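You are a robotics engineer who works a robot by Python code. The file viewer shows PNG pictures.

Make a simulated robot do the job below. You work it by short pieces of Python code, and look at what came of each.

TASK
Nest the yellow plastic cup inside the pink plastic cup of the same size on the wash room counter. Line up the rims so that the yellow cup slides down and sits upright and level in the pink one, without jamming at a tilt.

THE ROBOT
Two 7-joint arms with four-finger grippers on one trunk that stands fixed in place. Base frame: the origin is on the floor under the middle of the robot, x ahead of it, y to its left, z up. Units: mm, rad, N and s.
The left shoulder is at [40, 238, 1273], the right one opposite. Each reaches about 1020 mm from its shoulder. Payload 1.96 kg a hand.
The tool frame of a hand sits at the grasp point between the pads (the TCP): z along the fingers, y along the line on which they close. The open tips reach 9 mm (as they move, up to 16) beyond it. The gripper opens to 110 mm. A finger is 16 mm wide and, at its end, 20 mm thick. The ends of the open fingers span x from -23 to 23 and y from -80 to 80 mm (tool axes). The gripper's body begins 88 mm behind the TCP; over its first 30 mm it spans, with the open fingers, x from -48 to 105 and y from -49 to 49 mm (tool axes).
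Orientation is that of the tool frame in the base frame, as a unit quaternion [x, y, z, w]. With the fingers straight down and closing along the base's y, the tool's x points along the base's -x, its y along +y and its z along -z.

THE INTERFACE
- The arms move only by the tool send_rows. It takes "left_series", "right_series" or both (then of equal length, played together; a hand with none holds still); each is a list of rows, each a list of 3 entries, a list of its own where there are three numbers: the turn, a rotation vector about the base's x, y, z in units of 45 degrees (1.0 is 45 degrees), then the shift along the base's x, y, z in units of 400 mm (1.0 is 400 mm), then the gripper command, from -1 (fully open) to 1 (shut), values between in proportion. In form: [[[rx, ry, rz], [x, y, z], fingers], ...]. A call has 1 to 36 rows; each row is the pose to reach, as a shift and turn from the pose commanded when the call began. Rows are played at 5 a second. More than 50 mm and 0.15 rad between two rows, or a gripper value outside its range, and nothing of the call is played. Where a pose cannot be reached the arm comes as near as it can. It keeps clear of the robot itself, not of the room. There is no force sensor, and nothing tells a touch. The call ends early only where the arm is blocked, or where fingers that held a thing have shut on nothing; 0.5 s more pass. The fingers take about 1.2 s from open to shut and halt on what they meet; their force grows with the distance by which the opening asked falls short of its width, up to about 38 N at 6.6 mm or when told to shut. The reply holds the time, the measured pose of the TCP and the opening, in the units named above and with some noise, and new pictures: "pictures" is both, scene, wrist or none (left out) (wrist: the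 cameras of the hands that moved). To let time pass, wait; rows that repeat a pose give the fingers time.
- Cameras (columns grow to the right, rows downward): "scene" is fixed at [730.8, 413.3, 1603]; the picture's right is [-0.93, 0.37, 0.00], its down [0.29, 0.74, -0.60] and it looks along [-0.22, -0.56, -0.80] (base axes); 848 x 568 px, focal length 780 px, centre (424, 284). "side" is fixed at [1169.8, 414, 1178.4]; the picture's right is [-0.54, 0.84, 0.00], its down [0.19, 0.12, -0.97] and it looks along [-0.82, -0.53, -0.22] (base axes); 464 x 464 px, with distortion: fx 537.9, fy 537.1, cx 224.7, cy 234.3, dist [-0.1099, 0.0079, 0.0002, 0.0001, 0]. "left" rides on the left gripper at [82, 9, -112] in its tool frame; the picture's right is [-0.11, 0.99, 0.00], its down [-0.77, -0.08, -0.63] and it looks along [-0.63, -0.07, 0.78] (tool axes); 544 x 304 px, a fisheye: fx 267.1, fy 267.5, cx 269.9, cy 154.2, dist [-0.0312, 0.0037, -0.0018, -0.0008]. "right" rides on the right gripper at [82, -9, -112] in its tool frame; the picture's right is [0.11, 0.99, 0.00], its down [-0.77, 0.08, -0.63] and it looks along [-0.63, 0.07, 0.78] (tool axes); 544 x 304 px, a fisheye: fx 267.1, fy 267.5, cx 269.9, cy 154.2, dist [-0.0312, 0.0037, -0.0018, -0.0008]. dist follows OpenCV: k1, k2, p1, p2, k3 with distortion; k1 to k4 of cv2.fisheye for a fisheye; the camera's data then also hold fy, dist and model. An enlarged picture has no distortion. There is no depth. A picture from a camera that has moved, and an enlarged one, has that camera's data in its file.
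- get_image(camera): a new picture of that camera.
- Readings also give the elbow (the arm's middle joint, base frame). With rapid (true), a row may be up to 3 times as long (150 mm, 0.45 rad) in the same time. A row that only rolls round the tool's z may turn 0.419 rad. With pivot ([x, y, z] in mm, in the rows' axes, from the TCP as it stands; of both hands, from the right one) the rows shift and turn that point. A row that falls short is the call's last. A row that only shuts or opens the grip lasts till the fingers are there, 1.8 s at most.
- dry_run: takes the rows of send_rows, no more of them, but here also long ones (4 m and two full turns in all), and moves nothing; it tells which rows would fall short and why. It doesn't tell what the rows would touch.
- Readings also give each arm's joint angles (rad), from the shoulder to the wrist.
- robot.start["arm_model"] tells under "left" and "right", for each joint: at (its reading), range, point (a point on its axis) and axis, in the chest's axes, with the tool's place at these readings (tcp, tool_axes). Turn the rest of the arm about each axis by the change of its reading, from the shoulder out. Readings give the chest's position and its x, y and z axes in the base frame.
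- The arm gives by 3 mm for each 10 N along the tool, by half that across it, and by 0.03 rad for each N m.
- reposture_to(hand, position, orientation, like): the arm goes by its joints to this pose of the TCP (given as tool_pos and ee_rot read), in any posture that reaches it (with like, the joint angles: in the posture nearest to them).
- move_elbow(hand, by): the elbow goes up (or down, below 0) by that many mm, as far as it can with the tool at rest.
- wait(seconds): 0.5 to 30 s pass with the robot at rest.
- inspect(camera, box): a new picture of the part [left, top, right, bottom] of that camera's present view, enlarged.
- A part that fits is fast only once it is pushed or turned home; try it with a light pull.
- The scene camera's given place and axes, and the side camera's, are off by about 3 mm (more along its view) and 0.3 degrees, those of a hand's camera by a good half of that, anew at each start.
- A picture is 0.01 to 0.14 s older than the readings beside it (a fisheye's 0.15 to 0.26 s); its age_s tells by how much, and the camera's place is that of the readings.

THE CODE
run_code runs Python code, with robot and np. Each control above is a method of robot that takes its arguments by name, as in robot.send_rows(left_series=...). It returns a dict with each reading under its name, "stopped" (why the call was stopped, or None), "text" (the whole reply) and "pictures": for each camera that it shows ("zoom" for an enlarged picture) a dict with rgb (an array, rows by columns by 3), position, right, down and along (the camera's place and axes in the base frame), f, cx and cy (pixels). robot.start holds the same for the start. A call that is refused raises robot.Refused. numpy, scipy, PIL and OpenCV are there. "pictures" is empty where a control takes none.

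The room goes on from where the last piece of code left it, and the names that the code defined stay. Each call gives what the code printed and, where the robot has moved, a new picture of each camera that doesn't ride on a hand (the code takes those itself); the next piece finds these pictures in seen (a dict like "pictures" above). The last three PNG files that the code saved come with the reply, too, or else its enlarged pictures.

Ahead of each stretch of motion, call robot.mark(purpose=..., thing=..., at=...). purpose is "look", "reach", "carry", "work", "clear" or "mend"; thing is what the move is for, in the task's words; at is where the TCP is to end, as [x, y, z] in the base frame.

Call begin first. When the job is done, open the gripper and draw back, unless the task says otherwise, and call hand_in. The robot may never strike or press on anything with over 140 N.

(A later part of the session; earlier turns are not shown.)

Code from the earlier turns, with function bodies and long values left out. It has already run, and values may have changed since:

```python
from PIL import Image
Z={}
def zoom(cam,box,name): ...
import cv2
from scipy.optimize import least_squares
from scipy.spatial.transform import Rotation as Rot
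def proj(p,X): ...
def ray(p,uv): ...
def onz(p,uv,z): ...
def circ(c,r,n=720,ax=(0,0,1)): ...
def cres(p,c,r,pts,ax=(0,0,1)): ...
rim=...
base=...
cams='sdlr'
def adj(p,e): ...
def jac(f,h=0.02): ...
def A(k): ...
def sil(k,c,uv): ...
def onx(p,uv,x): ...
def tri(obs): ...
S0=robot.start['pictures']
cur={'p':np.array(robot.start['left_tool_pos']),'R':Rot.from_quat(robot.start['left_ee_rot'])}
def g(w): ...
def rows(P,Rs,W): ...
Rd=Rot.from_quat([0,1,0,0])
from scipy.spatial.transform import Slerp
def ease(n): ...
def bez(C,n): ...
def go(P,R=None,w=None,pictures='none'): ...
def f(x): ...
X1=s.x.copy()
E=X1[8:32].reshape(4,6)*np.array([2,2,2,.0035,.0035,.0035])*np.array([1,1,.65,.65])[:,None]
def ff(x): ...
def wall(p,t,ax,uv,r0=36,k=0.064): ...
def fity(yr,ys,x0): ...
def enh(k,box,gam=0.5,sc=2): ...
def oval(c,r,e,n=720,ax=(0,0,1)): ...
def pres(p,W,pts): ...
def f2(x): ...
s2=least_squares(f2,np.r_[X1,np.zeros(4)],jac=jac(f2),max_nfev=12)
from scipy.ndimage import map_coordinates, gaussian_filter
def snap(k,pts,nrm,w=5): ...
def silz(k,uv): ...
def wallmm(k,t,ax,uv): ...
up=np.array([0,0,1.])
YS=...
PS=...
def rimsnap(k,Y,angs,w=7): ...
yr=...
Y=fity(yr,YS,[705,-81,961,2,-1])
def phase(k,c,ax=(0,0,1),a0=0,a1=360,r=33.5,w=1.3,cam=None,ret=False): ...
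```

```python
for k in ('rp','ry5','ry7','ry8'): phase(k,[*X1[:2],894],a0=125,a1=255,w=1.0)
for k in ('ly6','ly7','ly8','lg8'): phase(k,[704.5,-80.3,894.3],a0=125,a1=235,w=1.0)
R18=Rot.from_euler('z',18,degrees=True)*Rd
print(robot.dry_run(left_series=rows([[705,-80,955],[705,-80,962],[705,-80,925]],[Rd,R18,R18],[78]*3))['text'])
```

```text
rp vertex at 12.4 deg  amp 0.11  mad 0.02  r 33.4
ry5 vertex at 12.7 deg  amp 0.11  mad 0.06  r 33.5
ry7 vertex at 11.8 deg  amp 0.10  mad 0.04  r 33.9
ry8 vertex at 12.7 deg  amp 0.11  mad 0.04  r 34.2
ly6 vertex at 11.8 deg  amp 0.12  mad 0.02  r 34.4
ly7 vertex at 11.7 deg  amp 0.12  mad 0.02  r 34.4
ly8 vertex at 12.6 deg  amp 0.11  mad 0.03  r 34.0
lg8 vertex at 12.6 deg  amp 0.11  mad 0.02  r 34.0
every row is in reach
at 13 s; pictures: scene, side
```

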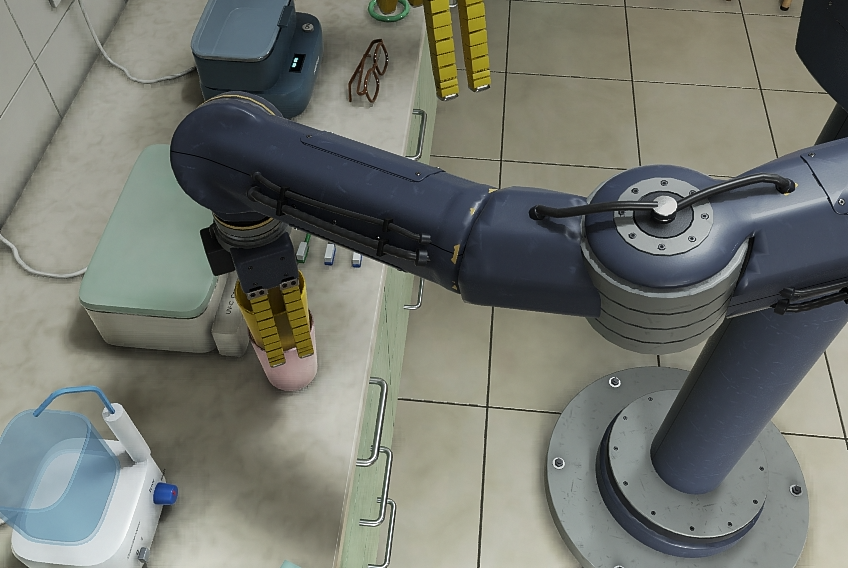

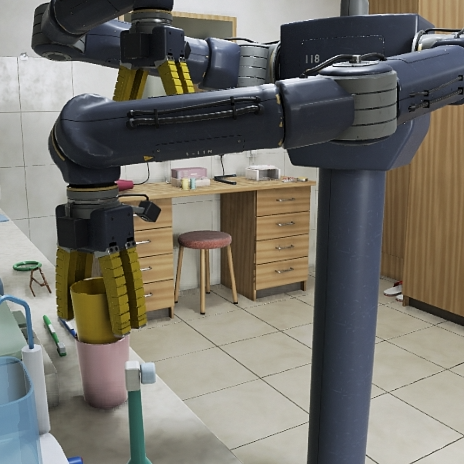

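```python
G2=np.array([704.8,-80.4,951.5])
robot.mark(purpose='mend',thing='yellow plastic cup',at=(G2+[0,0,7]).tolist())
r=go(np.r_[bez([cur['p'],G2],4),[G2]],Rd,w=[78,78,78,78,54])
r=go(bez([G2,G2+[0,0,7]],3))
zoom('side',[45,270,190,415],'dy9')
zoom('right',[250,100,335,185],'ry9')
zoom('left',[180,10,360,210],'ly9')
```

```text
None {'time_s': 15.7, 'left_tool_pos': [705.3, -79.7, 950.2], 'left_ee_rot': [0.001, 1.0, 0.003, -0.001], 'left_grip_width': 60.3, 'left_joint angles': [1.428, -0.073, -1.562, 0.852, -2.257, 1.806, -2.78], 'left_elbow': [472.9, 171.9, 1210.8], "left joints allow a turn about the tool's z of": [0.175, -5.934]}
None {'time_s': 16.7, 'left_tool_pos': [705.7, -80.4, 958.4], 'left_ee_rot': [0.001, 1.0, 0.003, -0.001], 'left_grip_width': 60.3, 'left_joint angles': [1.438, -0.07, -1.564, 0.859, -2.253, 1.813, -2.78], 'left_elbow': [475.5, 173.8, 1214.4], "left joints allow a turn about the tool's z of": [0.175, -5.934]}
dy9 {'position': array([1169.8,  414. , 1178.4]), 'right': array([-0.543 ,  0.8397,  0.    ]), 'down': array([ 0.1874,  0.1212, -0.9748]), 'along': array([-0.8186, -0.5293, -0.2231]), 'f': 1665.6, 'cx': 571.3, 'cy': -111.0, 'age_s': 0.042} (464, 464, 3)
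ry9 {'position': array([ 425.1, -158.2, 1273.6]), 'right': array([-0.1328,  0.9911, -0.0012]), 'down': array([0.7715, 0.1042, 0.6276]), 'along': array([ 0.6221,  0.0824, -0.7786]), 'f': 1654.7, 'cx': 125.4, 'cy': 348.0, 'age_s': 0.217} (544, 544, 3)
ly9 {'position': array([ 623.7,  -71.1, 1069.5]), 'right': array([0.1068, 0.9942, 0.0045]), 'down': array([ 0.7726, -0.0858,  0.629 ]), 'along': array([ 0.6258, -0.0636, -0.7774]), 'f': 634.2, 'cx': 271.5, 'cy': 403.3, 'age_s': 0.178} (544, 544, 3)
at 17 s; pictures: scene, side, dy9.png, ry9.png, ly9.png
```

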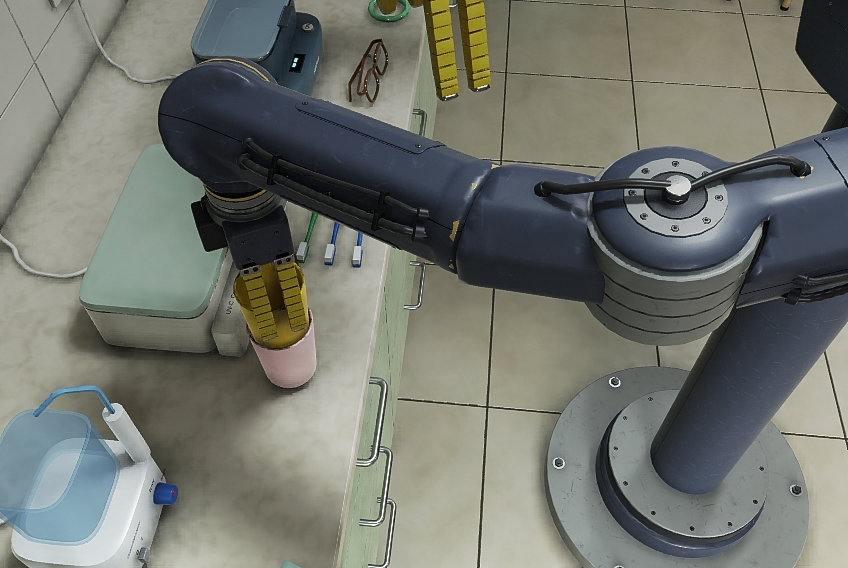

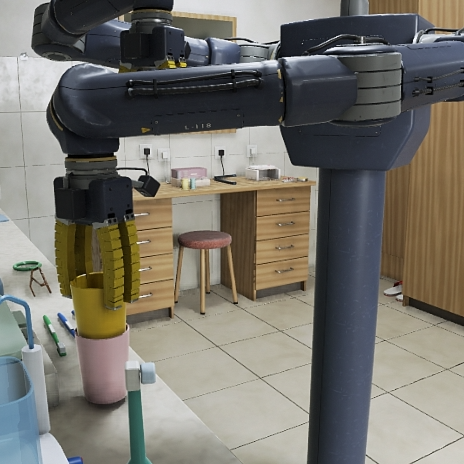

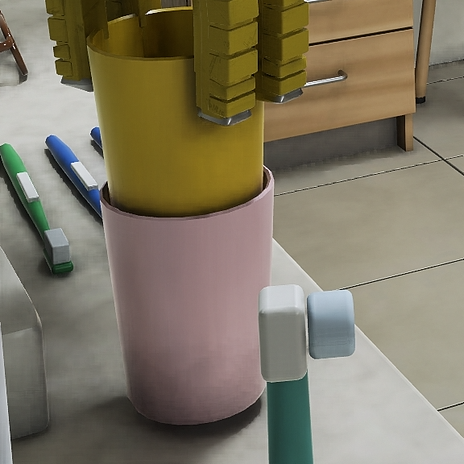

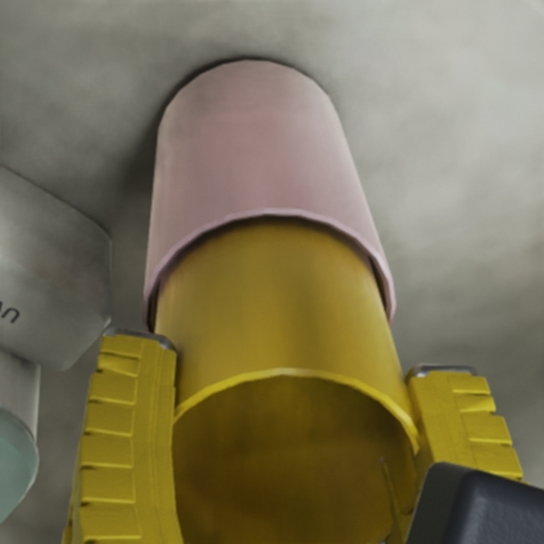

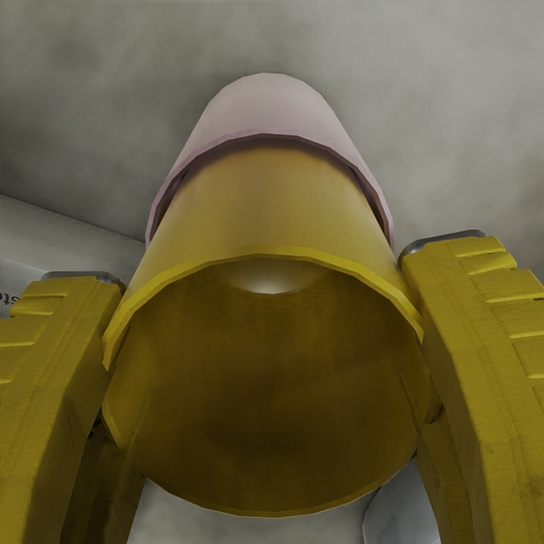

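```python
def edgepts(k,c,r,angs,ax=(0,0,1),w=5):
    P=proj(A(k),circ(c,r,360,ax)); T=np.roll(P,-1,0)-np.roll(P,1,0); N=np.stack([T[:,1],-T[:,0]],1)
    i=np.array(angs)%360; return snap(k,P[i],N[i],w)
def over(k,items):
    im=Z[k]['rgb'].copy()
    for c,rr,a,col in items:
        for u in proj(A(k),circ(c,rr,72,a)): cv2.circle(im,tuple(int(round(v)) for v in u),1,col,-1)
    Image.fromarray(im).save(k+'o.png')
r=robot.wait(seconds=2); print(r['time_s'],r['left_grip_width'])
zoom('side',[45,270,190,415],'dy10')
zoom('right',[250,100,335,185],'ry10')
zoom('left',[180,10,360,210],'ly10')
for a in ('9','10'):
    print(a,snap('dy'+a,[(190,424),(165,217),(150,60)],(0,1),4)[:,1],snap('ry'+a,[(250,60),(275,217)],(0,1),4)[:,1],snap('ly'+a,[(268,73),(268,254)],(0,1),4)[:,1])
```

```text
18.7 60.3
dy10 {'position': array([1169.8,  414. , 1178.4]), 'right': array([-0.543 ,  0.8397,  0.    ]), 'down': array([ 0.1874,  0.1212, -0.9748]), 'along': array([-0.8186, -0.5293, -0.2231]), 'f': 1665.6, 'cx': 571.3, 'cy': -111.0, 'age_s': 0.042} (464, 464, 3)
ry10 {'position': array([ 425.1, -158.2, 1273.6]), 'right': array([-0.1328,  0.9911, -0.0012]), 'down': array([0.7715, 0.1042, 0.6276]), 'along': array([ 0.6222,  0.0824, -0.7785]), 'f': 1654.7, 'cx': 125.4, 'cy': 348.0, 'age_s': 0.217} (544, 544, 3)
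ly10 {'position': array([ 623.7,  -71.1, 1069.5]), 'right': array([0.1067, 0.9942, 0.0046]), 'down': array([ 0.7727, -0.0859,  0.629 ]), 'along': array([ 0.6257, -0.0635, -0.7774]), 'f': 634.2, 'cx': 271.5, 'cy': 403.3, 'age_s': 0.177} (544, 544, 3)
9 [424.25 217.25  57.5 ] [ 59.75 213.5 ] [ 72.5 253.5]
10 [424.25 217.25  57.5 ] [ 61.25 216.25] [ 72.5 253.5]
at 19 s; pictures: scene, side, dy10.png, ry10.png, ly10.png
```

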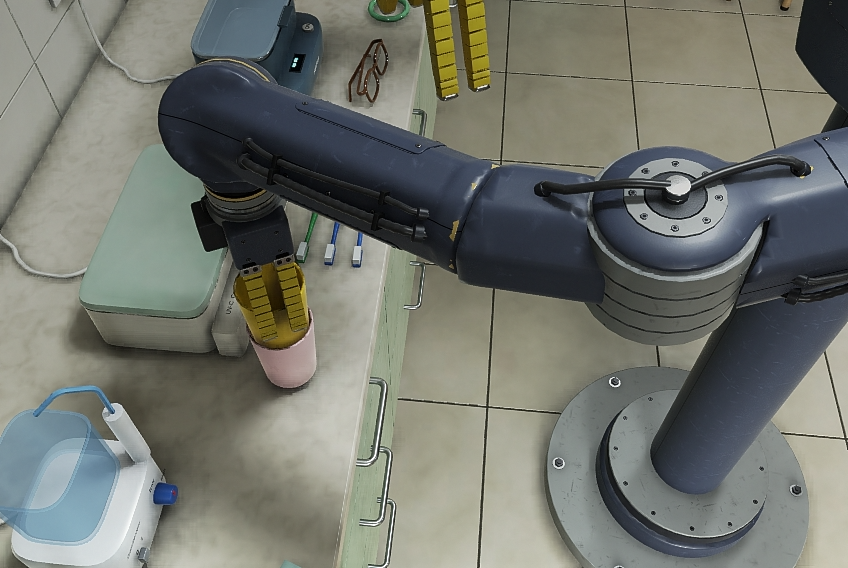

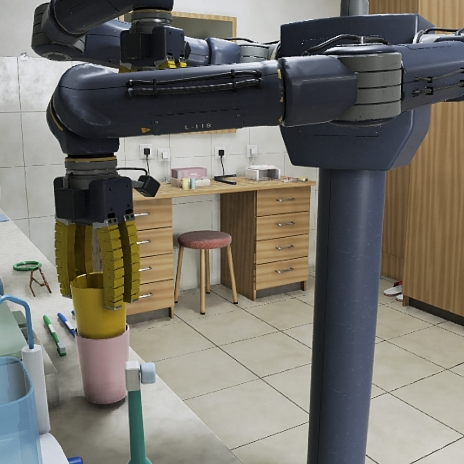

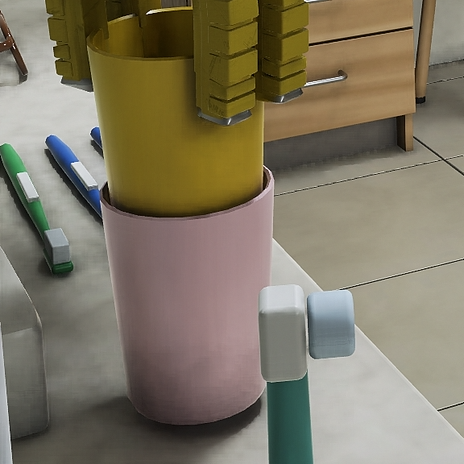

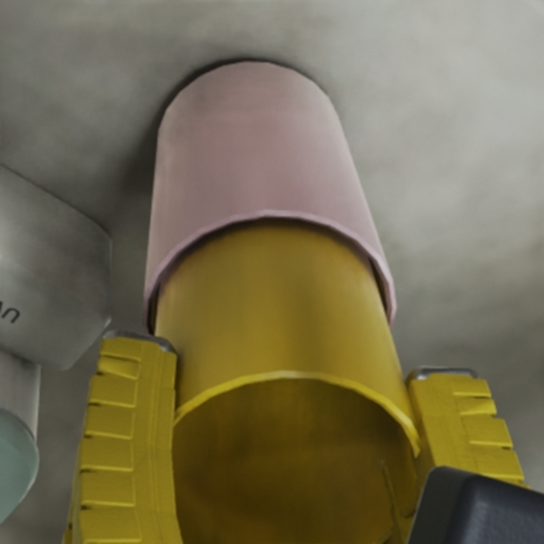

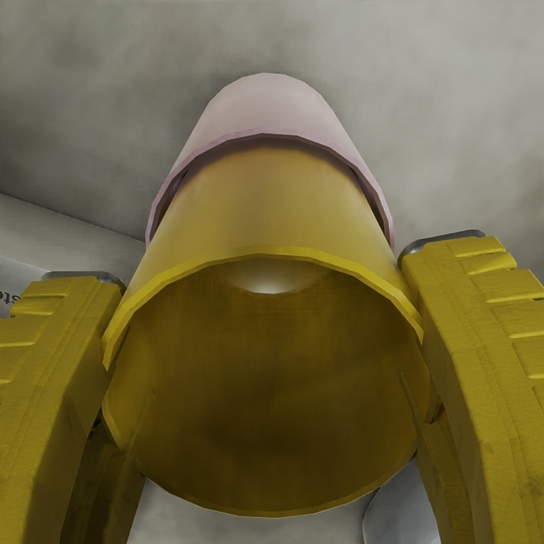

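```python
SC=adj(S0['scene'],E[0])
print('edge',[onz(A('sp'),u,800.4).round(0) for u in [(845,40),(790,540)]],[onz(A('sy'),u,800.4).round(0) for u in [(772,10),(680,560)]])
print('edge outer',[onz(A('sp'),u,800.4).round(0) for u in [(846,170),(806,560)]])
print('box foot',[onz(A('sp'),u,800.4).round(0) for u in [(220,338),(120,330),(240,305),(325,5)]])
print('brush',[onz(SC,u,808).round(0) for u in [(356,262),(329,260),(302,258),(368,166)]])
RC=adj(Z['r0'],E[3])
def fray(p,uv):
    a=cv2.fisheye.undistortPoints(np.array([[uv]],float),np.array([[p['f'],0,p['cx']],[0,p['fy'],p['cy']],[0,0,1.]]),np.array(p['dist'],float))[0,0]
    return (a[0]*p['f']+p['cx'],a[1]*p['f']+p['cy'])
print('handle',tri([(SC,(386,382)),(RC,fray(RC,(570/2,92/2)))]).round(0),tri([(SC,(374,461)),(RC,fray(RC,(650/2,147/2)))]).round(0))
curR={'p':np.array(r['right_tool_pos']),'R':Rot.from_quat(r['right_ee_rot']),'w':110}
def rowsH(c,P,Rs,W):
    return [[list(map(float,(R*c['R'].inv()).as_rotvec()/(np.pi/4))),list(map(float,(np.array(p)-c['p'])/400)),float(g(w))] for p,R,w in zip(P,Rs,W)]
for yaw in (-15,0,15):
  for pitch in (15,25):
    Rr=Rot.from_euler('z',yaw,degrees=True)*Rot.from_euler('y',-(90-pitch),degrees=True)*Rd
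    zd=Rr.apply([0,0,1]); Tg=np.array([704,-80.3,852])+8*zd
    t=robot.dry_run(right_series=rowsH(curR,[Tg-130*zd,Tg],[Rr,Rr],[100,100]))['text']
    print(yaw,pitch,t,'cam',(Tg+Rr.apply([105,-9,-88])).round(0),'top',(Tg+Rr.apply([-48,0,-88])).round(0),'tip',(Tg+Rr.apply([23,-72,14])).round(0),(Tg+Rr.apply([-23,-72,14])).round(0))
```

```text
edge [array([ 577., -149.,  800.]), array([640., -12., 800.])] [array([650.,   4., 800.]), array([712., 123., 800.])]
edge outer [array([ 591., -110.,  800.]), array([638.,  -6., 800.])]
box foot [array([ 755., -119.,  800.]), array([ 778., -131.,  800.]), array([ 748., -127.,  800.]), array([ 704., -211.,  800.])]
brush [array([ 584., -200.,  808.]), array([ 615., -216.,  808.]), array([ 647., -232.,  808.]), array([ 512., -358.,  808.])]
handle [ 587. -101.  661.] [640.   6. 667.]
-15 15 right hand would fall short: row 1, 2 (row 1: joint 3, 5 at its end (1 is at the shoulder); short by 102.0 mm and 0.454 rad; another posture of the arm reaches the last pose) cam [601. -62. 771.] top [641. -64. 919.] tip [ 700. -154.  824.] [ 712. -157.  869.]
-15 25 right hand would fall short: row 1, 2 (row 1: joint 3, 5 at its end (1 is at the shoulder); short by 61.0 mm and 0.244 rad; another posture of the arm reaches the last pose) cam [589. -59. 791.] top [654. -67. 929.] tip [ 695. -152.  822.] [ 714. -158.  864.]
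0 15 right hand would fall short: row 1, 2 (row 1: joint 5 at its end (1 is at the shoulder); short by 136.0 mm and 0.593 rad; another posture of the arm reaches the last pose) cam [600. -89. 771.] top [639. -80. 919.] tip [ 719. -152.  824.] [ 731. -152.  869.]
0 25 right hand would fall short: row 1, 2 (row 1: joint 5 at its end (1 is at the shoulder); short by 102.0 mm and 0.401 rad; another posture of the arm reaches the last pose) cam [587. -89. 791.] top [652. -80. 929.] tip [ 714. -152.  822.] [ 734. -152.  864.]
15 15 right hand would fall short: row 1, 2 (row 1: joint 5 at its end (1 is at the shoulder); short by 140.0 mm and 0.628 rad; another posture of the arm reaches the last pose) cam [ 605. -116.  771.] top [641. -97. 919.] tip [ 737. -146.  824.] [ 749. -143.  869.]
15 25 right hand would fall short: row 1, 2 (row 1: joint 5 at its end (1 is at the shoulder); short by 111.0 mm and 0.471 rad; another posture of the arm reaches the last pose) cam [ 593. -119.  791.] top [654. -94. 929.] tip [ 733. -147.  822.] [ 751. -142.  864.]
at 19 s; pictures: scene, side
```

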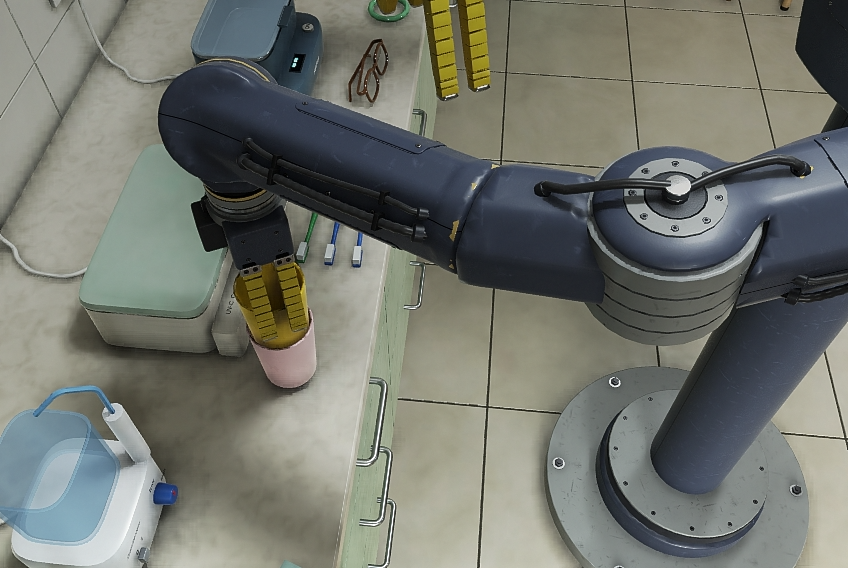

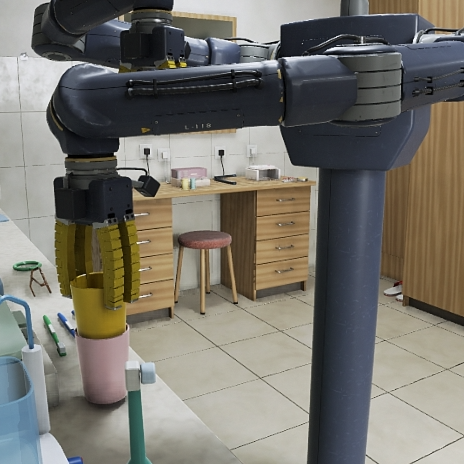

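```python
AM=robot.start['arm_model']; CH=np.array(robot.start['chest position'])
def fk(side,q,full=False):
    m=AM[side]; R=np.eye(3); t=np.zeros(3); pts=[]
    for i in range(7):
        p=np.array(m['point'][i]); a=np.array(m['axis'][i]); a=a/np.linalg.norm(a); pts.append(R@p+t+CH)
        Ri=Rot.from_rotvec(a*(q[i]-m['at'][i])).as_matrix()
        t=t+R@(p-Ri@p); R=R@Ri
    out=(R@np.array(m['tcp'])+t+CH, Rot.from_matrix(R@np.array(m['tool_axes']).T))
    return out+(np.array(pts),) if full else out
print(fk('left',r['left_joint angles'])[0],r['left_tool_pos'])
def ik(side,p,R,q0,reg=2):
    lo,hi=np.array(AM[side]['range']).T
    def e(q):
        a,b=fk(side,q); return np.r_[a-p,300*(b*R.inv()).as_rotvec(),reg*(q-q0)[:4]]
    s=least_squares(e,np.clip(q0,lo+.01,hi-.01),bounds=(lo,hi),max_nfev=40); return s.x,np.linalg.norm(s.fun[:6])
qR=np.array(r['right_joint angles'])
def Rside(yaw,pitch): return Rot.from_euler('z',yaw,degrees=True)*Rot.from_euler('y',-(90-pitch),degrees=True)*Rd*Rot.from_euler('z',180,degrees=True)
for yaw in (-10,10,30):
    Rr=Rside(yaw,12); zd=Rr.apply([0,0,1]); Tg=np.array([704,-80.3,856])+6*zd
    for w in ([-2,1,0],[0,1,0],[2,1,0],[-2,-1,0],[0,-1,0],[2,-1,0]):
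        q,er=ik('right',Tg,Rr,np.r_[1.0,.6,-1.3,1.5,w])
        if er<2: print(yaw,q.round(2),fk('right',q,True)[2][3].round(0))
```

```text
[704.82129184 -80.37942439 957.97525374] [705.7, -80.4, 958.4]
-10 [ 0.8   0.33 -1.45  1.53 -0.05 -1.64 -0.96] [ 351. -350.  977.]
-10 [ 0.8   0.33 -1.45  1.53  2.11  1.63  1.2 ] [ 351. -350.  977.]
-10 [ 0.8   0.33 -1.45  1.53 -0.05 -1.64 -0.96] [ 351. -350.  977.]
-10 [ 0.8   0.33 -1.45  1.53 -0.05 -1.64 -0.96] [ 351. -350.  977.]
-10 [ 0.86  0.33 -1.54  1.53  0.02 -1.68 -0.88] [ 365. -351.  994.]
10 [ 0.84  0.48 -1.5   1.61 -0.25 -1.16 -1.11] [ 343. -414. 1001.]
10 [ 0.72  0.46 -1.31  1.61  2.26  1.07  1.29] [ 315. -408.  969.]
10 [ 0.8   0.48 -1.44  1.61 -0.27 -1.13 -1.17] [ 334. -413.  991.]
10 [ 0.8   0.48 -1.44  1.61 -0.27 -1.13 -1.16] [ 334. -413.  991.]
10 [ 0.8   0.48 -1.44  1.61 -0.27 -1.13 -1.16] [ 334. -413.  991.]
30 [ 0.36  0.31 -0.57  1.57 -2.86  0.41 -0.04] [ 215. -356.  882.]
30 [ 0.81  0.58 -1.42  1.57 -0.54 -0.57 -1.26] [ 325. -455. 1010.]
30 [ 0.81  0.58 -1.42  1.57  2.31  0.57  1.59] [ 325. -455. 1010.]
30 [ 0.81  0.58 -1.42  1.57 -0.54 -0.57 -1.26] [ 325. -455. 1010.]
30 [ 0.81  0.58 -1.42  1.57 -0.54 -0.57 -1.26] [ 325. -455. 1010.]
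30 [ 0.81  0.58 -1.42  1.57  2.31  0.57  1.59] [ 325. -455. 1010.]
at 19 s; pictures: none, as the robot has not moved
```

```python
Rr=Rside(-3,10); zd=Rr.apply([0,0,1]); Tg=np.array([704.5,-80.3,855])+6*zd
for pre,Rp in ((Tg-120*zd,Rr),(np.array([540,-100,900.]),Rside(5,12)),(np.array([520,-130,930.]),Rside(15,20))):
    q1,er=ik('right',pre,Rp,np.array([.7,.5,-1.4,1.9,-.3,-1.5,-1.1])); print(pre.round(0),q1.round(2),er)
    PP=[];RR=[]
    for t in np.linspace(0,1,13)[1:]:
        a,b=fk('right',qR+(q1-qR)*t); PP.append(a); RR.append(b); print('  ',a.round(0),b.apply([0,0,1]).round(2))
    print(robot.dry_run(right_series=rowsH(curR,PP,RR,[100]*12))['text'])
    print('direct',robot.dry_run(right_series=rowsH(curR,[PP[5]*0+(curR['p']+pre)/2,pre],[RR[5],Rp],[100]*2))['text'])
```

```text
[592. -74. 875.] [ 0.65  0.44 -1.44  1.9  -0.16 -1.76 -1.03] 0.0008517879154528688
   [ 506.  -89. 1126.] [-0.04  0.22 -0.97]
   [ 498.  -29. 1103.] [-0.1   0.46 -0.88]
   [ 490.   27. 1096.] [-0.15  0.67 -0.72]
   [ 489.   74. 1102.] [-0.14  0.85 -0.51]
   [ 500.  106. 1113.] [-0.07  0.96 -0.28]
   [ 524.  122. 1120.] [ 0.08  0.99 -0.06]
   [ 558.  119. 1114.] [0.29 0.95 0.1 ]
   [ 593.   99. 1091.] [0.53 0.83 0.17]
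   [ 620.   65. 1050.] [0.74 0.65 0.16]
   [632.  21. 994.] [0.9  0.43 0.07]
   [623. -27. 933.] [ 0.98  0.19 -0.05]
   [592. -74. 875.] [ 0.98 -0.05 -0.17]
right hand would fall short: row 5, 6, 7, 8, 9, 10, 11, 12 (row 5: the arm would meet the other arm; short by 38.0 mm and 0.349 rad; another posture of the arm reaches the last pose)
direct right hand would fall short: row 2 (row 2: joint 7 at its end (1 is at the shoulder); short by 110.0 mm and 3.264 rad; another posture of the arm reaches the last pose)
[ 540. -100.  900.] [ 0.62  0.6  -1.46  2.14 -0.16 -1.68 -1.13] 0.003863687786640708
   [ 500.  -95. 1123.] [-0.05  0.21 -0.98]
   [ 484.  -41. 1099.] [-0.12  0.44 -0.89]
   [ 468.   10. 1090.] [-0.17  0.65 -0.74]
   [ 458.   53. 1095.] [-0.18  0.83 -0.53]
   [ 461.   82. 1107.] [-0.12  0.95 -0.29]
   [ 477.   95. 1117.] [ 0.02  1.   -0.08]
   [ 504.   92. 1115.] [0.22 0.97 0.08]
   [ 534.   73. 1098.] [0.45 0.88 0.16]
   [ 560.   41. 1062.] [0.67 0.73 0.15]
   [ 572.   -2. 1012.] [0.84 0.53 0.06]
   [566. -50. 955.] [ 0.95  0.31 -0.07]
   [ 540. -100.  900.] [ 0.97  0.09 -0.21]
right hand would fall short: row 6, 7, 8 (row 6: the arm would meet the other arm; short by 17.0 mm and 0.227 rad; another posture of the arm reaches the last pose)
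direct every row is in reach
[ 520. -130.  930.] [ 0.67  0.78 -1.4   2.32  0.03 -1.48 -1.34] 0.006919402077988095
   [ 491. -102. 1126.] [-0.07  0.21 -0.98]
   [ 469.  -55. 1105.] [-0.15  0.43 -0.89]
   [ 447.  -10. 1101.] [-0.22  0.64 -0.74]
   [ 432.   26. 1109.] [-0.24  0.81 -0.53]
   [ 430.   51. 1125.] [-0.19  0.93 -0.31]
   [ 444.   61. 1138.] [-0.06  0.99 -0.1 ]
   [ 469.   57. 1141.] [0.14 0.99 0.06]
   [ 500.   39. 1127.] [0.36 0.92 0.12]
   [ 528.    8. 1094.] [0.59 0.8  0.1 ]
   [ 543.  -33. 1046.] [ 0.77  0.64 -0.01]
   [541. -80. 988.] [ 0.88  0.45 -0.17]
   [ 520. -130.  930.] [ 0.91  0.24 -0.34]
every row is in reach
direct every row is in reach
at 19 s; pictures: scene, side
```

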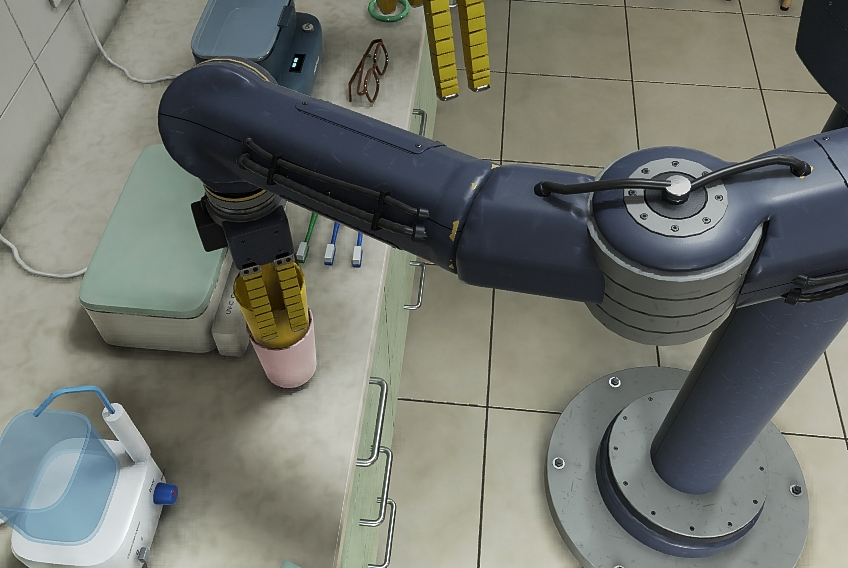

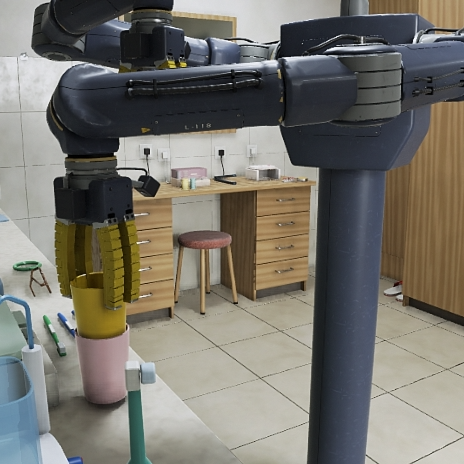

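```python
def trap(n,a=4):
    v=np.minimum(np.minimum(np.arange(1,n+1),np.arange(n,0,-1))/(a+.5),1); return np.cumsum(v)/v.sum()
pre=Tg-105*zd
def rpath(n,mid,lean):
    u=trap(n)
    rv=(Rr*curR['R'].inv()).as_rotvec(); an=np.linalg.norm(rv); ax=rv/an
    if (Rot.from_rotvec(rv/2)*curR['R']).apply([0,0,1])[1]<0: an=an-2*np.pi
    Rs=[Rot.from_rotvec(np.array(lean)*np.sin(np.pi*t))*Rot.from_rotvec(ax*an*t)*curR['R'] for t in u]
    C=np.array([curR['p'],mid,pre-90*zd,pre]); P=[(1-t)**3*C[0]+3*t*(1-t)**2*C[1]+3*t*t*(1-t)*C[2]+t**3*C[3] for t in u]
    return P,Rs,list(110+(92-110)*u)
for lean in ([0,0,0],[.15,-.1,.1],[.3,-.15,.2],[.35,-.15,.4]):
    P,Rs,W=rpath(28,[490,-140,1000],lean)
    st=max((b*a.inv()).magnitude() for a,b in zip([curR['R']]+Rs,Rs))
    print(lean,round(st,3),Rs[13].apply([0,0,1]).round(2),robot.dry_run(right_series=rowsH(curR,P+[Tg],Rs+[Rr],W+[92]))['text'])
```

```text
[0, 0, 0] 0.131 [ 0.51  0.64 -0.57] right hand would fall short: row 17, 18, 19, 20, 21, 22, 23, 24, 25, 26, 27, 28, 29 (row 17: joint 5 at its end (1 is at the shoulder); short by 11.0 mm and 0.122 rad; another posture of the arm reaches the last pose)
[0.15, -0.1, 0.1] 0.136 [ 0.49  0.76 -0.42] right hand would fall short: row 23, 24, 25, 26, 27, 28, 29 (row 23: the arm would meet the robot's body; short by 10.0 mm and 0.122 rad; another posture of the arm reaches the last pose)
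[0.3, -0.15, 0.2] 0.144 [ 0.43  0.86 -0.27] right hand would fall short: row 24, 25, 26, 27, 28, 29 (row 24: the arm would meet the robot's body; short by 12.0 mm and 0.157 rad; another posture of the arm reaches the last pose)
[0.35, -0.15, 0.4] 0.155 [ 0.25  0.94 -0.23] right hand would fall short: row 24, 25, 26, 27, 28, 29 (row 24: the arm would meet the robot's body; short by 5.0 mm and 0.07 rad; another posture of the arm reaches the last pose)
at 19 s; pictures: scene, side
```

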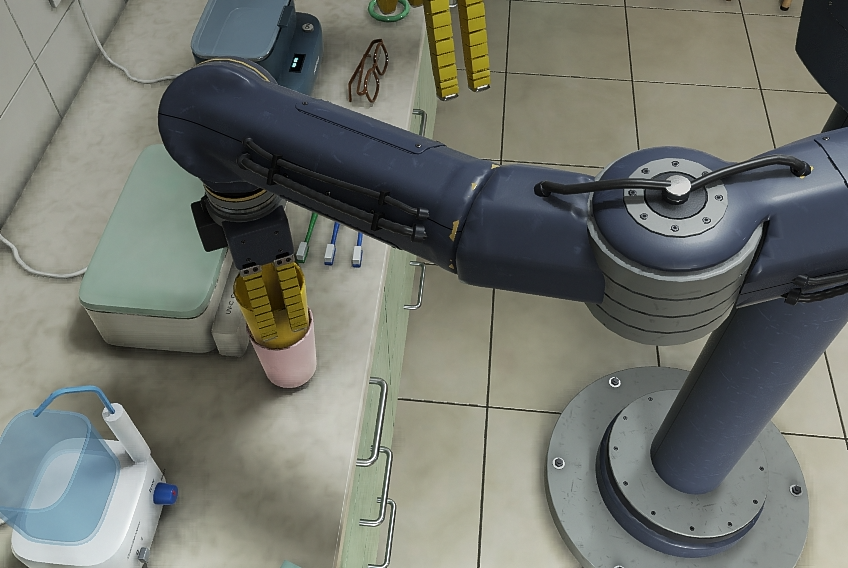

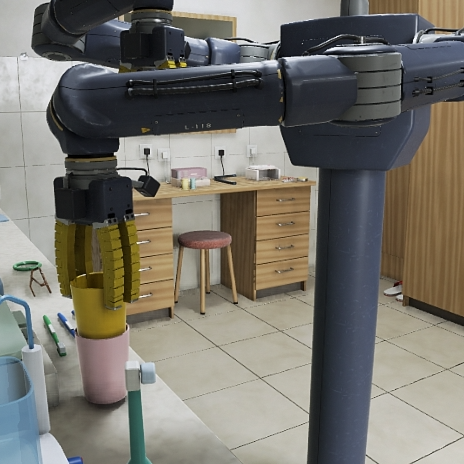

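```python
def jpath(n,mid,q3end,Rr,pre,back=40,pw=1):
    zd=Rr.apply([0,0,1])
    q1,er=ik('right',pre,Rr,np.array([.7,.5,q3end,1.9,-.3,-1.5,-1.1]))
    C=np.array([curR['p'],mid,pre-back*zd,pre]); P=[];Rs=[];Q=[]
    ts=np.linspace(0,1,61); q=qR.copy()
    for t in ts:
        p=(1-t)**3*C[0]+3*t*(1-t)**2*C[1]+3*t*t*(1-t)*C[2]+t**3*C[3]
        ql=qR+(q1-qR)*t
        tw=1-(1-t)**pw
        ql[4]=qR[4]+(q1[4]-qR[4])*tw; ql[6]+=(q1[4]-qR[4])*(tw-t)
        def e(x):
            qq=ql.copy(); qq[[0,1,3]]=x; return fk('right',qq)[0]-p
        x=least_squares(e,q[[0,1,3]],max_nfev=8).x; q=ql.copy(); q[[0,1,3]]=x
        P.append(p); Rs.append(fk('right',q)[1]); Q.append(q)
    Rs[0]=curR['R']; Rs[-1]=Rr; P=np.array(P)
    L=np.r_[0,np.cumsum([np.hypot((b*a.inv()).magnitude(),np.linalg.norm(d)/500) for a,b,d in zip(Rs,Rs[1:],np.diff(P,axis=0))])]
    u=np.clip(trap(n,3)*L[-1],0,L[-1]); R2=Slerp(L,Rot.concatenate(Rs))(u)
    return list(np.stack([np.interp(u,L,P[:,i]) for i in range(3)],1)),[R2[i] for i in range(n)],list(110+(92-110)*u/L[-1]),np.array(Q)
cand={}
for mid in ([520,-120,1000],):
  for q3 in (-1.5,-1.9):
    for pw in (1,2):
        P,Rs,W,Q=jpath(28,mid,q3,Rr,pre,pw=pw); cand[(q3,pw)]=(P,Rs,W,Q)
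        st=max((b*a.inv()).magnitude() for a,b in zip([curR['R']]+Rs,Rs))
        print(q3,pw,round(st,3),Q[30].round(2),Q[-1].round(2),Q[:,3].max().round(2),Rs[13].apply([0,0,1]).round(2),robot.dry_run(right_series=rowsH(curR,P+[Tg],Rs+[Rr],W+[92]))['text'])
```

```text
-1.5 1 0.134 [ 0.99  0.94 -1.49  1.97 -1.09  0.16 -1.74] [ 0.71  0.44 -1.5   1.86 -0.12 -1.76 -0.98] 2.0 [ 0.29  0.89 -0.34] right hand would fall short: row 24, 25, 26, 27, 28, 29 (row 24: the arm would meet the robot's body; short by 3.0 mm and 0.052 rad; another posture of the arm reaches the last pose)
-1.5 2 0.154 [ 0.97  0.94 -1.49  1.95 -0.6   0.16 -1.25] [ 0.71  0.44 -1.5   1.86 -0.12 -1.76 -0.98] 2.04 [ 0.04  0.93 -0.37] right hand would fall short: row 23, 24, 25, 26, 27, 28, 29 (row 23: joint 5 at its end (1 is at the shoulder); short by 8.0 mm and 0.105 rad; another posture of the arm reaches the last pose)
-1.9 1 0.136 [ 1.08  0.95 -1.62  1.99 -1.    0.07 -1.61] [ 0.89  0.43 -1.75  1.86  0.07 -1.93 -0.72] 2.02 [ 0.27  0.89 -0.37] right hand would fall short: row 24, 25, 26, 27, 28, 29 (row 24: the arm would meet the robot's body; short by 8.0 mm and 0.105 rad; another posture of the arm reaches the last pose)
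-1.9 2 0.163 [ 1.07  0.95 -1.62  1.98 -0.46  0.07 -1.08] [ 0.89  0.43 -1.75  1.86  0.07 -1.93 -0.72] 2.07 [ 0.03  0.93 -0.37] right hand would fall short: row 22 (row 22: the arm would meet the other arm; short by 10.0 mm and 3.56 rad; another posture of the arm reaches the last pose)
at 19 s; pictures: scene, side
```

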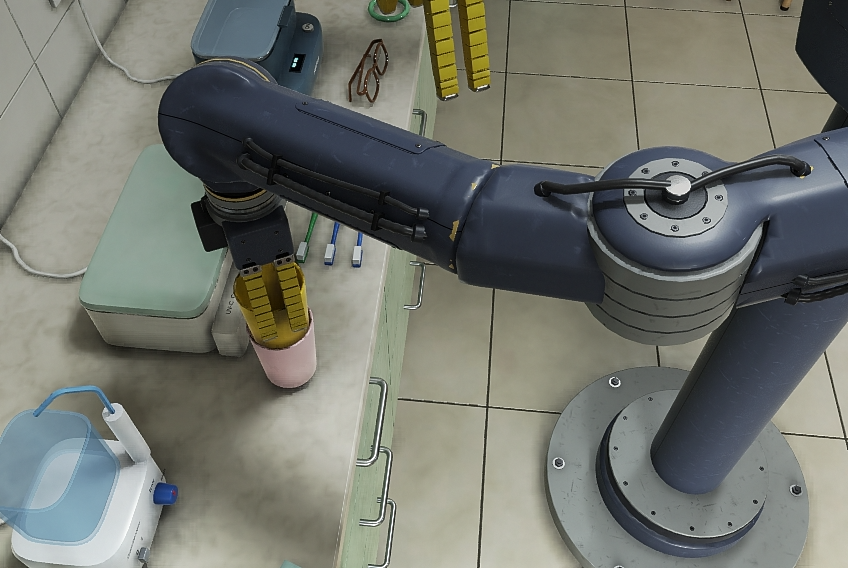

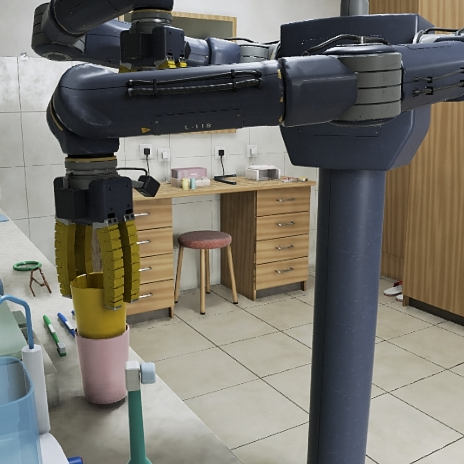

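```python
pl,Rl,JL=fk('left',r['left_joint angles'],True)
def segd(p,a,b):
    t=np.clip((p-a)@(b-a)/((b-a)@(b-a)),0,1); return np.linalg.norm(p-a-t[:,None]*(b-a),axis=1)
HP=np.array([[x,y,10] for x in(-23,23) for y in(-80,80)]+[[x,y,z] for x in(-55,110) for y in(-40,40) for z in (-88,-135)],float)
for end,yaw,pit in (([520,-130,930],15,20),([520,-140,885],5,10),([530,-150,885],0,10),([540,-110,885],5,10),([540,-130,885],10,10),([560,-120,880],15,10)):
    q1,er=ik('right',np.array(end,float),Rside(yaw,pit),np.array([.6,.6,-1.35,2.1,-.2,-1.5,-1.2]))
    m=[]
    for t in np.linspace(0,1,41):
        a,b=fk('right',qR+(q1-qR)*t); W_=a+b.apply(HP)
        m.append([min(segd(W_,JL[3],JL[5]).min()-55,segd(W_,JL[1],JL[3]).min()-65),segd(W_,pl+Rl.apply([0,0,-112]),pl+Rl.apply([90,9,-112])).min()-35,segd(W_,np.array([704,-80,800.]),np.array([704,-80,1040.])).min()-40,W_[:,2].min()])
    print(end,yaw,q1.round(2),np.min(m,0).round(0))
```

```text
[520, -130, 930] 15 [ 0.6   0.77 -1.32  2.32  0.03 -1.45 -1.4 ] [-21. -23.  59. 905.]
[520, -140, 885] 5 [ 0.51  0.69 -1.41  2.15 -0.32 -1.57 -1.13] [ -7. -13.  49. 846.]
[530, -150, 885] 0 [ 0.52  0.66 -1.4   2.13 -0.27 -1.68 -1.08] [-23. -23.  36. 846.]
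[540, -110, 885] 5 [ 0.54  0.61 -1.4   2.09 -0.29 -1.57 -1.16] [-23.  -5.  37. 846.]
[540, -130, 885] 10 [ 0.54  0.7  -1.39  2.11 -0.35 -1.4  -1.19] [ -4. -13.  40. 846.]
[560, -120, 880] 15 [ 0.56  0.71 -1.37  2.06 -0.4  -1.22 -1.24] [  2.  -2.  27. 841.]
at 19 s; pictures: none, as the robot has not moved
```

```python
def clear(P,Rs):
    m=[]
    for a,b in zip(P,Rs):
        W_=a+b.apply(HP)
        m.append([min(segd(W_,JL[3],JL[5]).min()-55,segd(W_,JL[1],JL[3]).min()-65),segd(W_,pl+Rl.apply([0,0,-112]),pl+Rl.apply([90,9,-112])).min()-35,segd(W_,np.array([704,-80,800.]),np.array([704,-80,1040.])).min()-40,W_[:,2].min()])
    return np.min(m,0).round(0)
Q=cand[(-1.5,1)][3]; RM=fk('right',Q[30])[1]; M=np.array([505,-100,910.])
n=15; u=trap(n,3); Rs=Slerp([0,1],Rot.concatenate([curR['R'],RM]))(np.clip(u,0,1)); Rs=[Rs[i] for i in range(n)]
P=[(1-t)**2*curR['p']+2*t*(1-t)*np.array([485,-135,1020])+t*t*M for t in u]; W=list(110+(92-110)*u)
print(clear(P,Rs),max((b*a.inv()).magnitude() for a,b in zip([curR['R']]+Rs,Rs)))
t=robot.dry_run(right_series=rowsH(curR,P,Rs,W))['text']; print(t)
assert t.startswith('every') and clear(P,Rs)[:3].min()>15
robot.mark(purpose='mend',thing='pink plastic cup',at=Tg.tolist())
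# meanwhile the left hand sets the wedged pair back on the counter
PL=[cur['p']+np.array([-.4,0,-6.5])*min(1,(i+1)/4) for i in range(n)]
r=robot.send_rows(right_series=rowsH(curR,P,Rs,W),left_series=rowsH(cur,PL,[cur['R']]*n,[cur['w']]*n),pictures='none')
curR.update(p=M,R=RM,w=92); cur['p']=PL[-1]; print(r['text'])
qR=np.array(r['right_joint angles'])
for end,yaw,pit in (([540,-80,883],-3,10),([560,-75,881],-3,10),([540,-100,885],0,10),([540,-110,885],5,10)):
    q1,er=ik('right',np.array(end,float),Rside(yaw,pit),np.array([.6,.6,-1.35,2.1,-.2,-1.5,-1.2]))
    pr_=[fk('right',qR+(q1-qR)*t) for t in np.linspace(0,1,41)]
    print(end,yaw,q1.round(2),clear(*zip(*pr_)))
```

```text
[ 75.  26.  85. 842.] 0.14147808668681244
every row is in reach
time_s: 22.1
left_tool_pos: [706.3, -78.9, 951.4]
left_ee_rot: [0.001, 1.0, 0.003, -0.001]
left_grip_width: 60.3
left_joint angles: [1.429, -0.072, -1.566, 0.853, -2.253, 1.805, -2.779]
left_elbow: [475.2, 171.1, 1212.9]
right_tool_pos: [505.1, -99.3, 910.2]
right_ee_rot: [0.483, 0.643, 0.575, -0.149]
right_grip_width: 93.0
right_joint angles: [0.328, 0.784, -0.733, 2.0, -1.761, 0.616, -1.609]
right_elbow: [165.7, -532.7, 970.9]
left joints allow a turn about the tool's z of: [0.175, -5.934]
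right joints allow a turn about the tool's z of: [5.411, -1.396]
chest position: [-0.7, -0.5, 1272.8]
chest axes: [[1.0, 0.0, 0.0], [0.0, 1.0, 0.0], [0.0, 0.0, 1.0]]
[540, -80, 883] -3 [ 0.54  0.47 -1.41  2.03 -0.2  -1.83 -1.08] [124.   9.  44. 842.]
[560, -75, 881] -3 [ 0.56  0.45 -1.4   1.98 -0.2  -1.79 -1.09] [123.   9.  35. 842.]
[540, -100, 885] 0 [ 0.54  0.54 -1.4   2.07 -0.24 -1.73 -1.11] [126.  12.  51. 842.]
[540, -110, 885] 5 [ 0.54  0.61 -1.4   2.09 -0.29 -1.57 -1.16] [131.  16.  57. 842.]
at 22 s; pictures: scene, side
```

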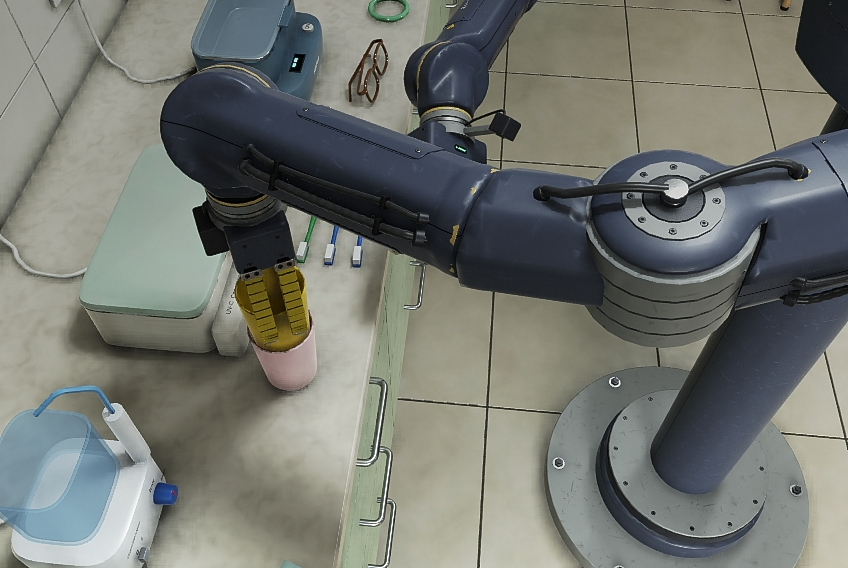

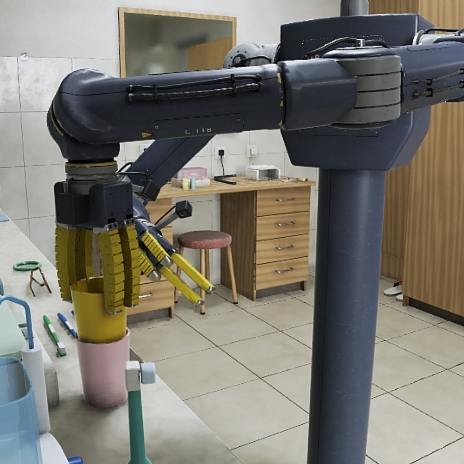

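```python
best=None
for end,yaw,pit in (([540,-80,883],-3,10),([530,-100,875],0,12),([510,-110,870],5,15),([510,-110,880],20,18)):
  for q3 in (-.6,-.9,-1.2):
    q1,er=ik('right',np.array(end,float),Rside(yaw,pit),np.array([.3,.5,q3,2.1,-.6,-1.5,-1.4]))
    pr_=[fk('right',qR+(q1-qR)*t) for t in np.linspace(0,1,41)]
    print(end,yaw,q1.round(2),clear(*zip(*pr_)),pr_[20][0].round(0),fk('right',q1,True)[2][3].round(0))
```

```text
[540, -80, 883] -3 [ 0.12  0.28 -0.86  2.03 -0.54 -1.3  -1.66] [128.  15.  59. 842.] [556. -57. 983.] [ 112. -337.  846.]
[540, -80, 883] -3 [ 0.23  0.36 -1.01  2.03 -0.46 -1.46 -1.49] [128.  14.  56. 842.] [559. -58. 982.] [ 154. -368.  864.]
[540, -80, 883] -3 [ 0.36  0.42 -1.18  2.03 -0.36 -1.62 -1.32] [127.  13.  51. 842.] [563. -56. 982.] [ 198. -391.  887.]
[530, -100, 875] 0 [ 0.09  0.35 -0.83  2.08 -0.48 -1.25 -1.7 ] [133.  21.  67. 839.] [548. -67. 982.] [ 100. -367.  852.]
[530, -100, 875] 0 [ 0.21  0.43 -1.    2.08 -0.42 -1.4  -1.52] [133.  21.  64. 839.] [551. -67. 981.] [ 142. -399.  872.]
[530, -100, 875] 0 [ 0.34  0.49 -1.17  2.08 -0.34 -1.55 -1.34] [132.  19.  60. 839.] [554. -64. 980.] [ 186. -422.  896.]
[510, -110, 870] 5 [ 0.06  0.42 -0.81  2.15 -0.38 -1.19 -1.78] [137.  27.  77. 840.] [535. -73. 983.] [  85. -398.  861.]
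[510, -110, 870] 5 [ 0.18  0.51 -0.99  2.15 -0.35 -1.33 -1.59] [138.  27.  74. 840.] [537. -72. 981.] [ 128. -430.  882.]
[510, -110, 870] 5 [ 0.32  0.57 -1.17  2.15 -0.3  -1.47 -1.4 ] [136.  24.  71. 840.] [539. -68. 980.] [ 172. -453.  907.]
[510, -110, 880] 20 [ 0.07  0.53 -0.73  2.21 -0.07 -0.96 -2.1 ] [133.  29.  82. 842.] [531. -86. 995.] [  90. -444.  883.]
[510, -110, 880] 20 [ 0.19  0.63 -0.92  2.21 -0.15 -1.04 -1.85] [136.  29.  81. 842.] [528. -81. 989.] [ 131. -479.  911.]
[510, -110, 880] 20 [ 0.34  0.7  -1.11  2.21 -0.19 -1.13 -1.64] [137.  28.  79. 842.] [526. -73. 986.] [ 172. -502.  941.]
at 22 s; pictures: none, as the robot has not moved
```

```python
end=np.array([525,-102,874.]); Re=Rside(1,12)
q1,er=ik('right',end,Re,np.array([.3,.5,-1.2,2.1,-.6,-1.5,-1.4]))
r=robot.reposture_to(hand='right',position=end.tolist(),orientation=Re.as_quat().tolist(),like=q1.tolist())
print(r['text']); curR.update(p=end,R=Re)
p=robot.get_image(camera='right')['pictures']['right']; Z['r11']=p
Image.fromarray(p['rgb']).resize((1088,608),Image.LANCZOS).save('r11.png')
P=proj(p,np.r_[circ([704,-80,961],36),circ([704,-80,800],30)]); print(P.min(0),P.max(0))
zoom('scene',[225,285,345,405],'sp11')
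```

```text
time_s: 25.9
left_tool_pos: [706.2, -79.0, 951.5]
left_ee_rot: [0.001, 1.0, 0.003, -0.001]
left_grip_width: 60.3
left_joint angles: [1.429, -0.072, -1.566, 0.853, -2.253, 1.805, -2.779]
left_elbow: [474.5, 173.1, 1211.5]
right_tool_pos: [525.7, -101.5, 874.1]
right_ee_rot: [0.777, 0.007, 0.63, -0.006]
right_grip_width: 93.0
right_joint angles: [0.309, 0.506, -1.148, 2.094, -0.367, -1.506, -1.372]
right_elbow: [176.4, -425.1, 895.6]
chest position: [-0.7, -0.6, 1272.8]
chest axes: [[1.0, 0.0, 0.0], [0.0, 1.0, 0.0001], [0.0, -0.0001, 1.0]]
[224.19817896 -66.05489915] [301.73545483  84.87830182]
sp11 {'position': array([ 730.8,  413.3, 1603. ]), 'right': array([-0.9296,  0.3687,  0.    ]), 'down': array([ 0.2941,  0.7415, -0.603 ]), 'along': array([-0.2223, -0.5606, -0.7977]), 'f': 3693.3, 'cx': 1081.9, 'cy': -4.7, 'age_s': 0.039} (568, 848, 3)
at 26 s; pictures: scene, side, r11.png, sp11.png
```

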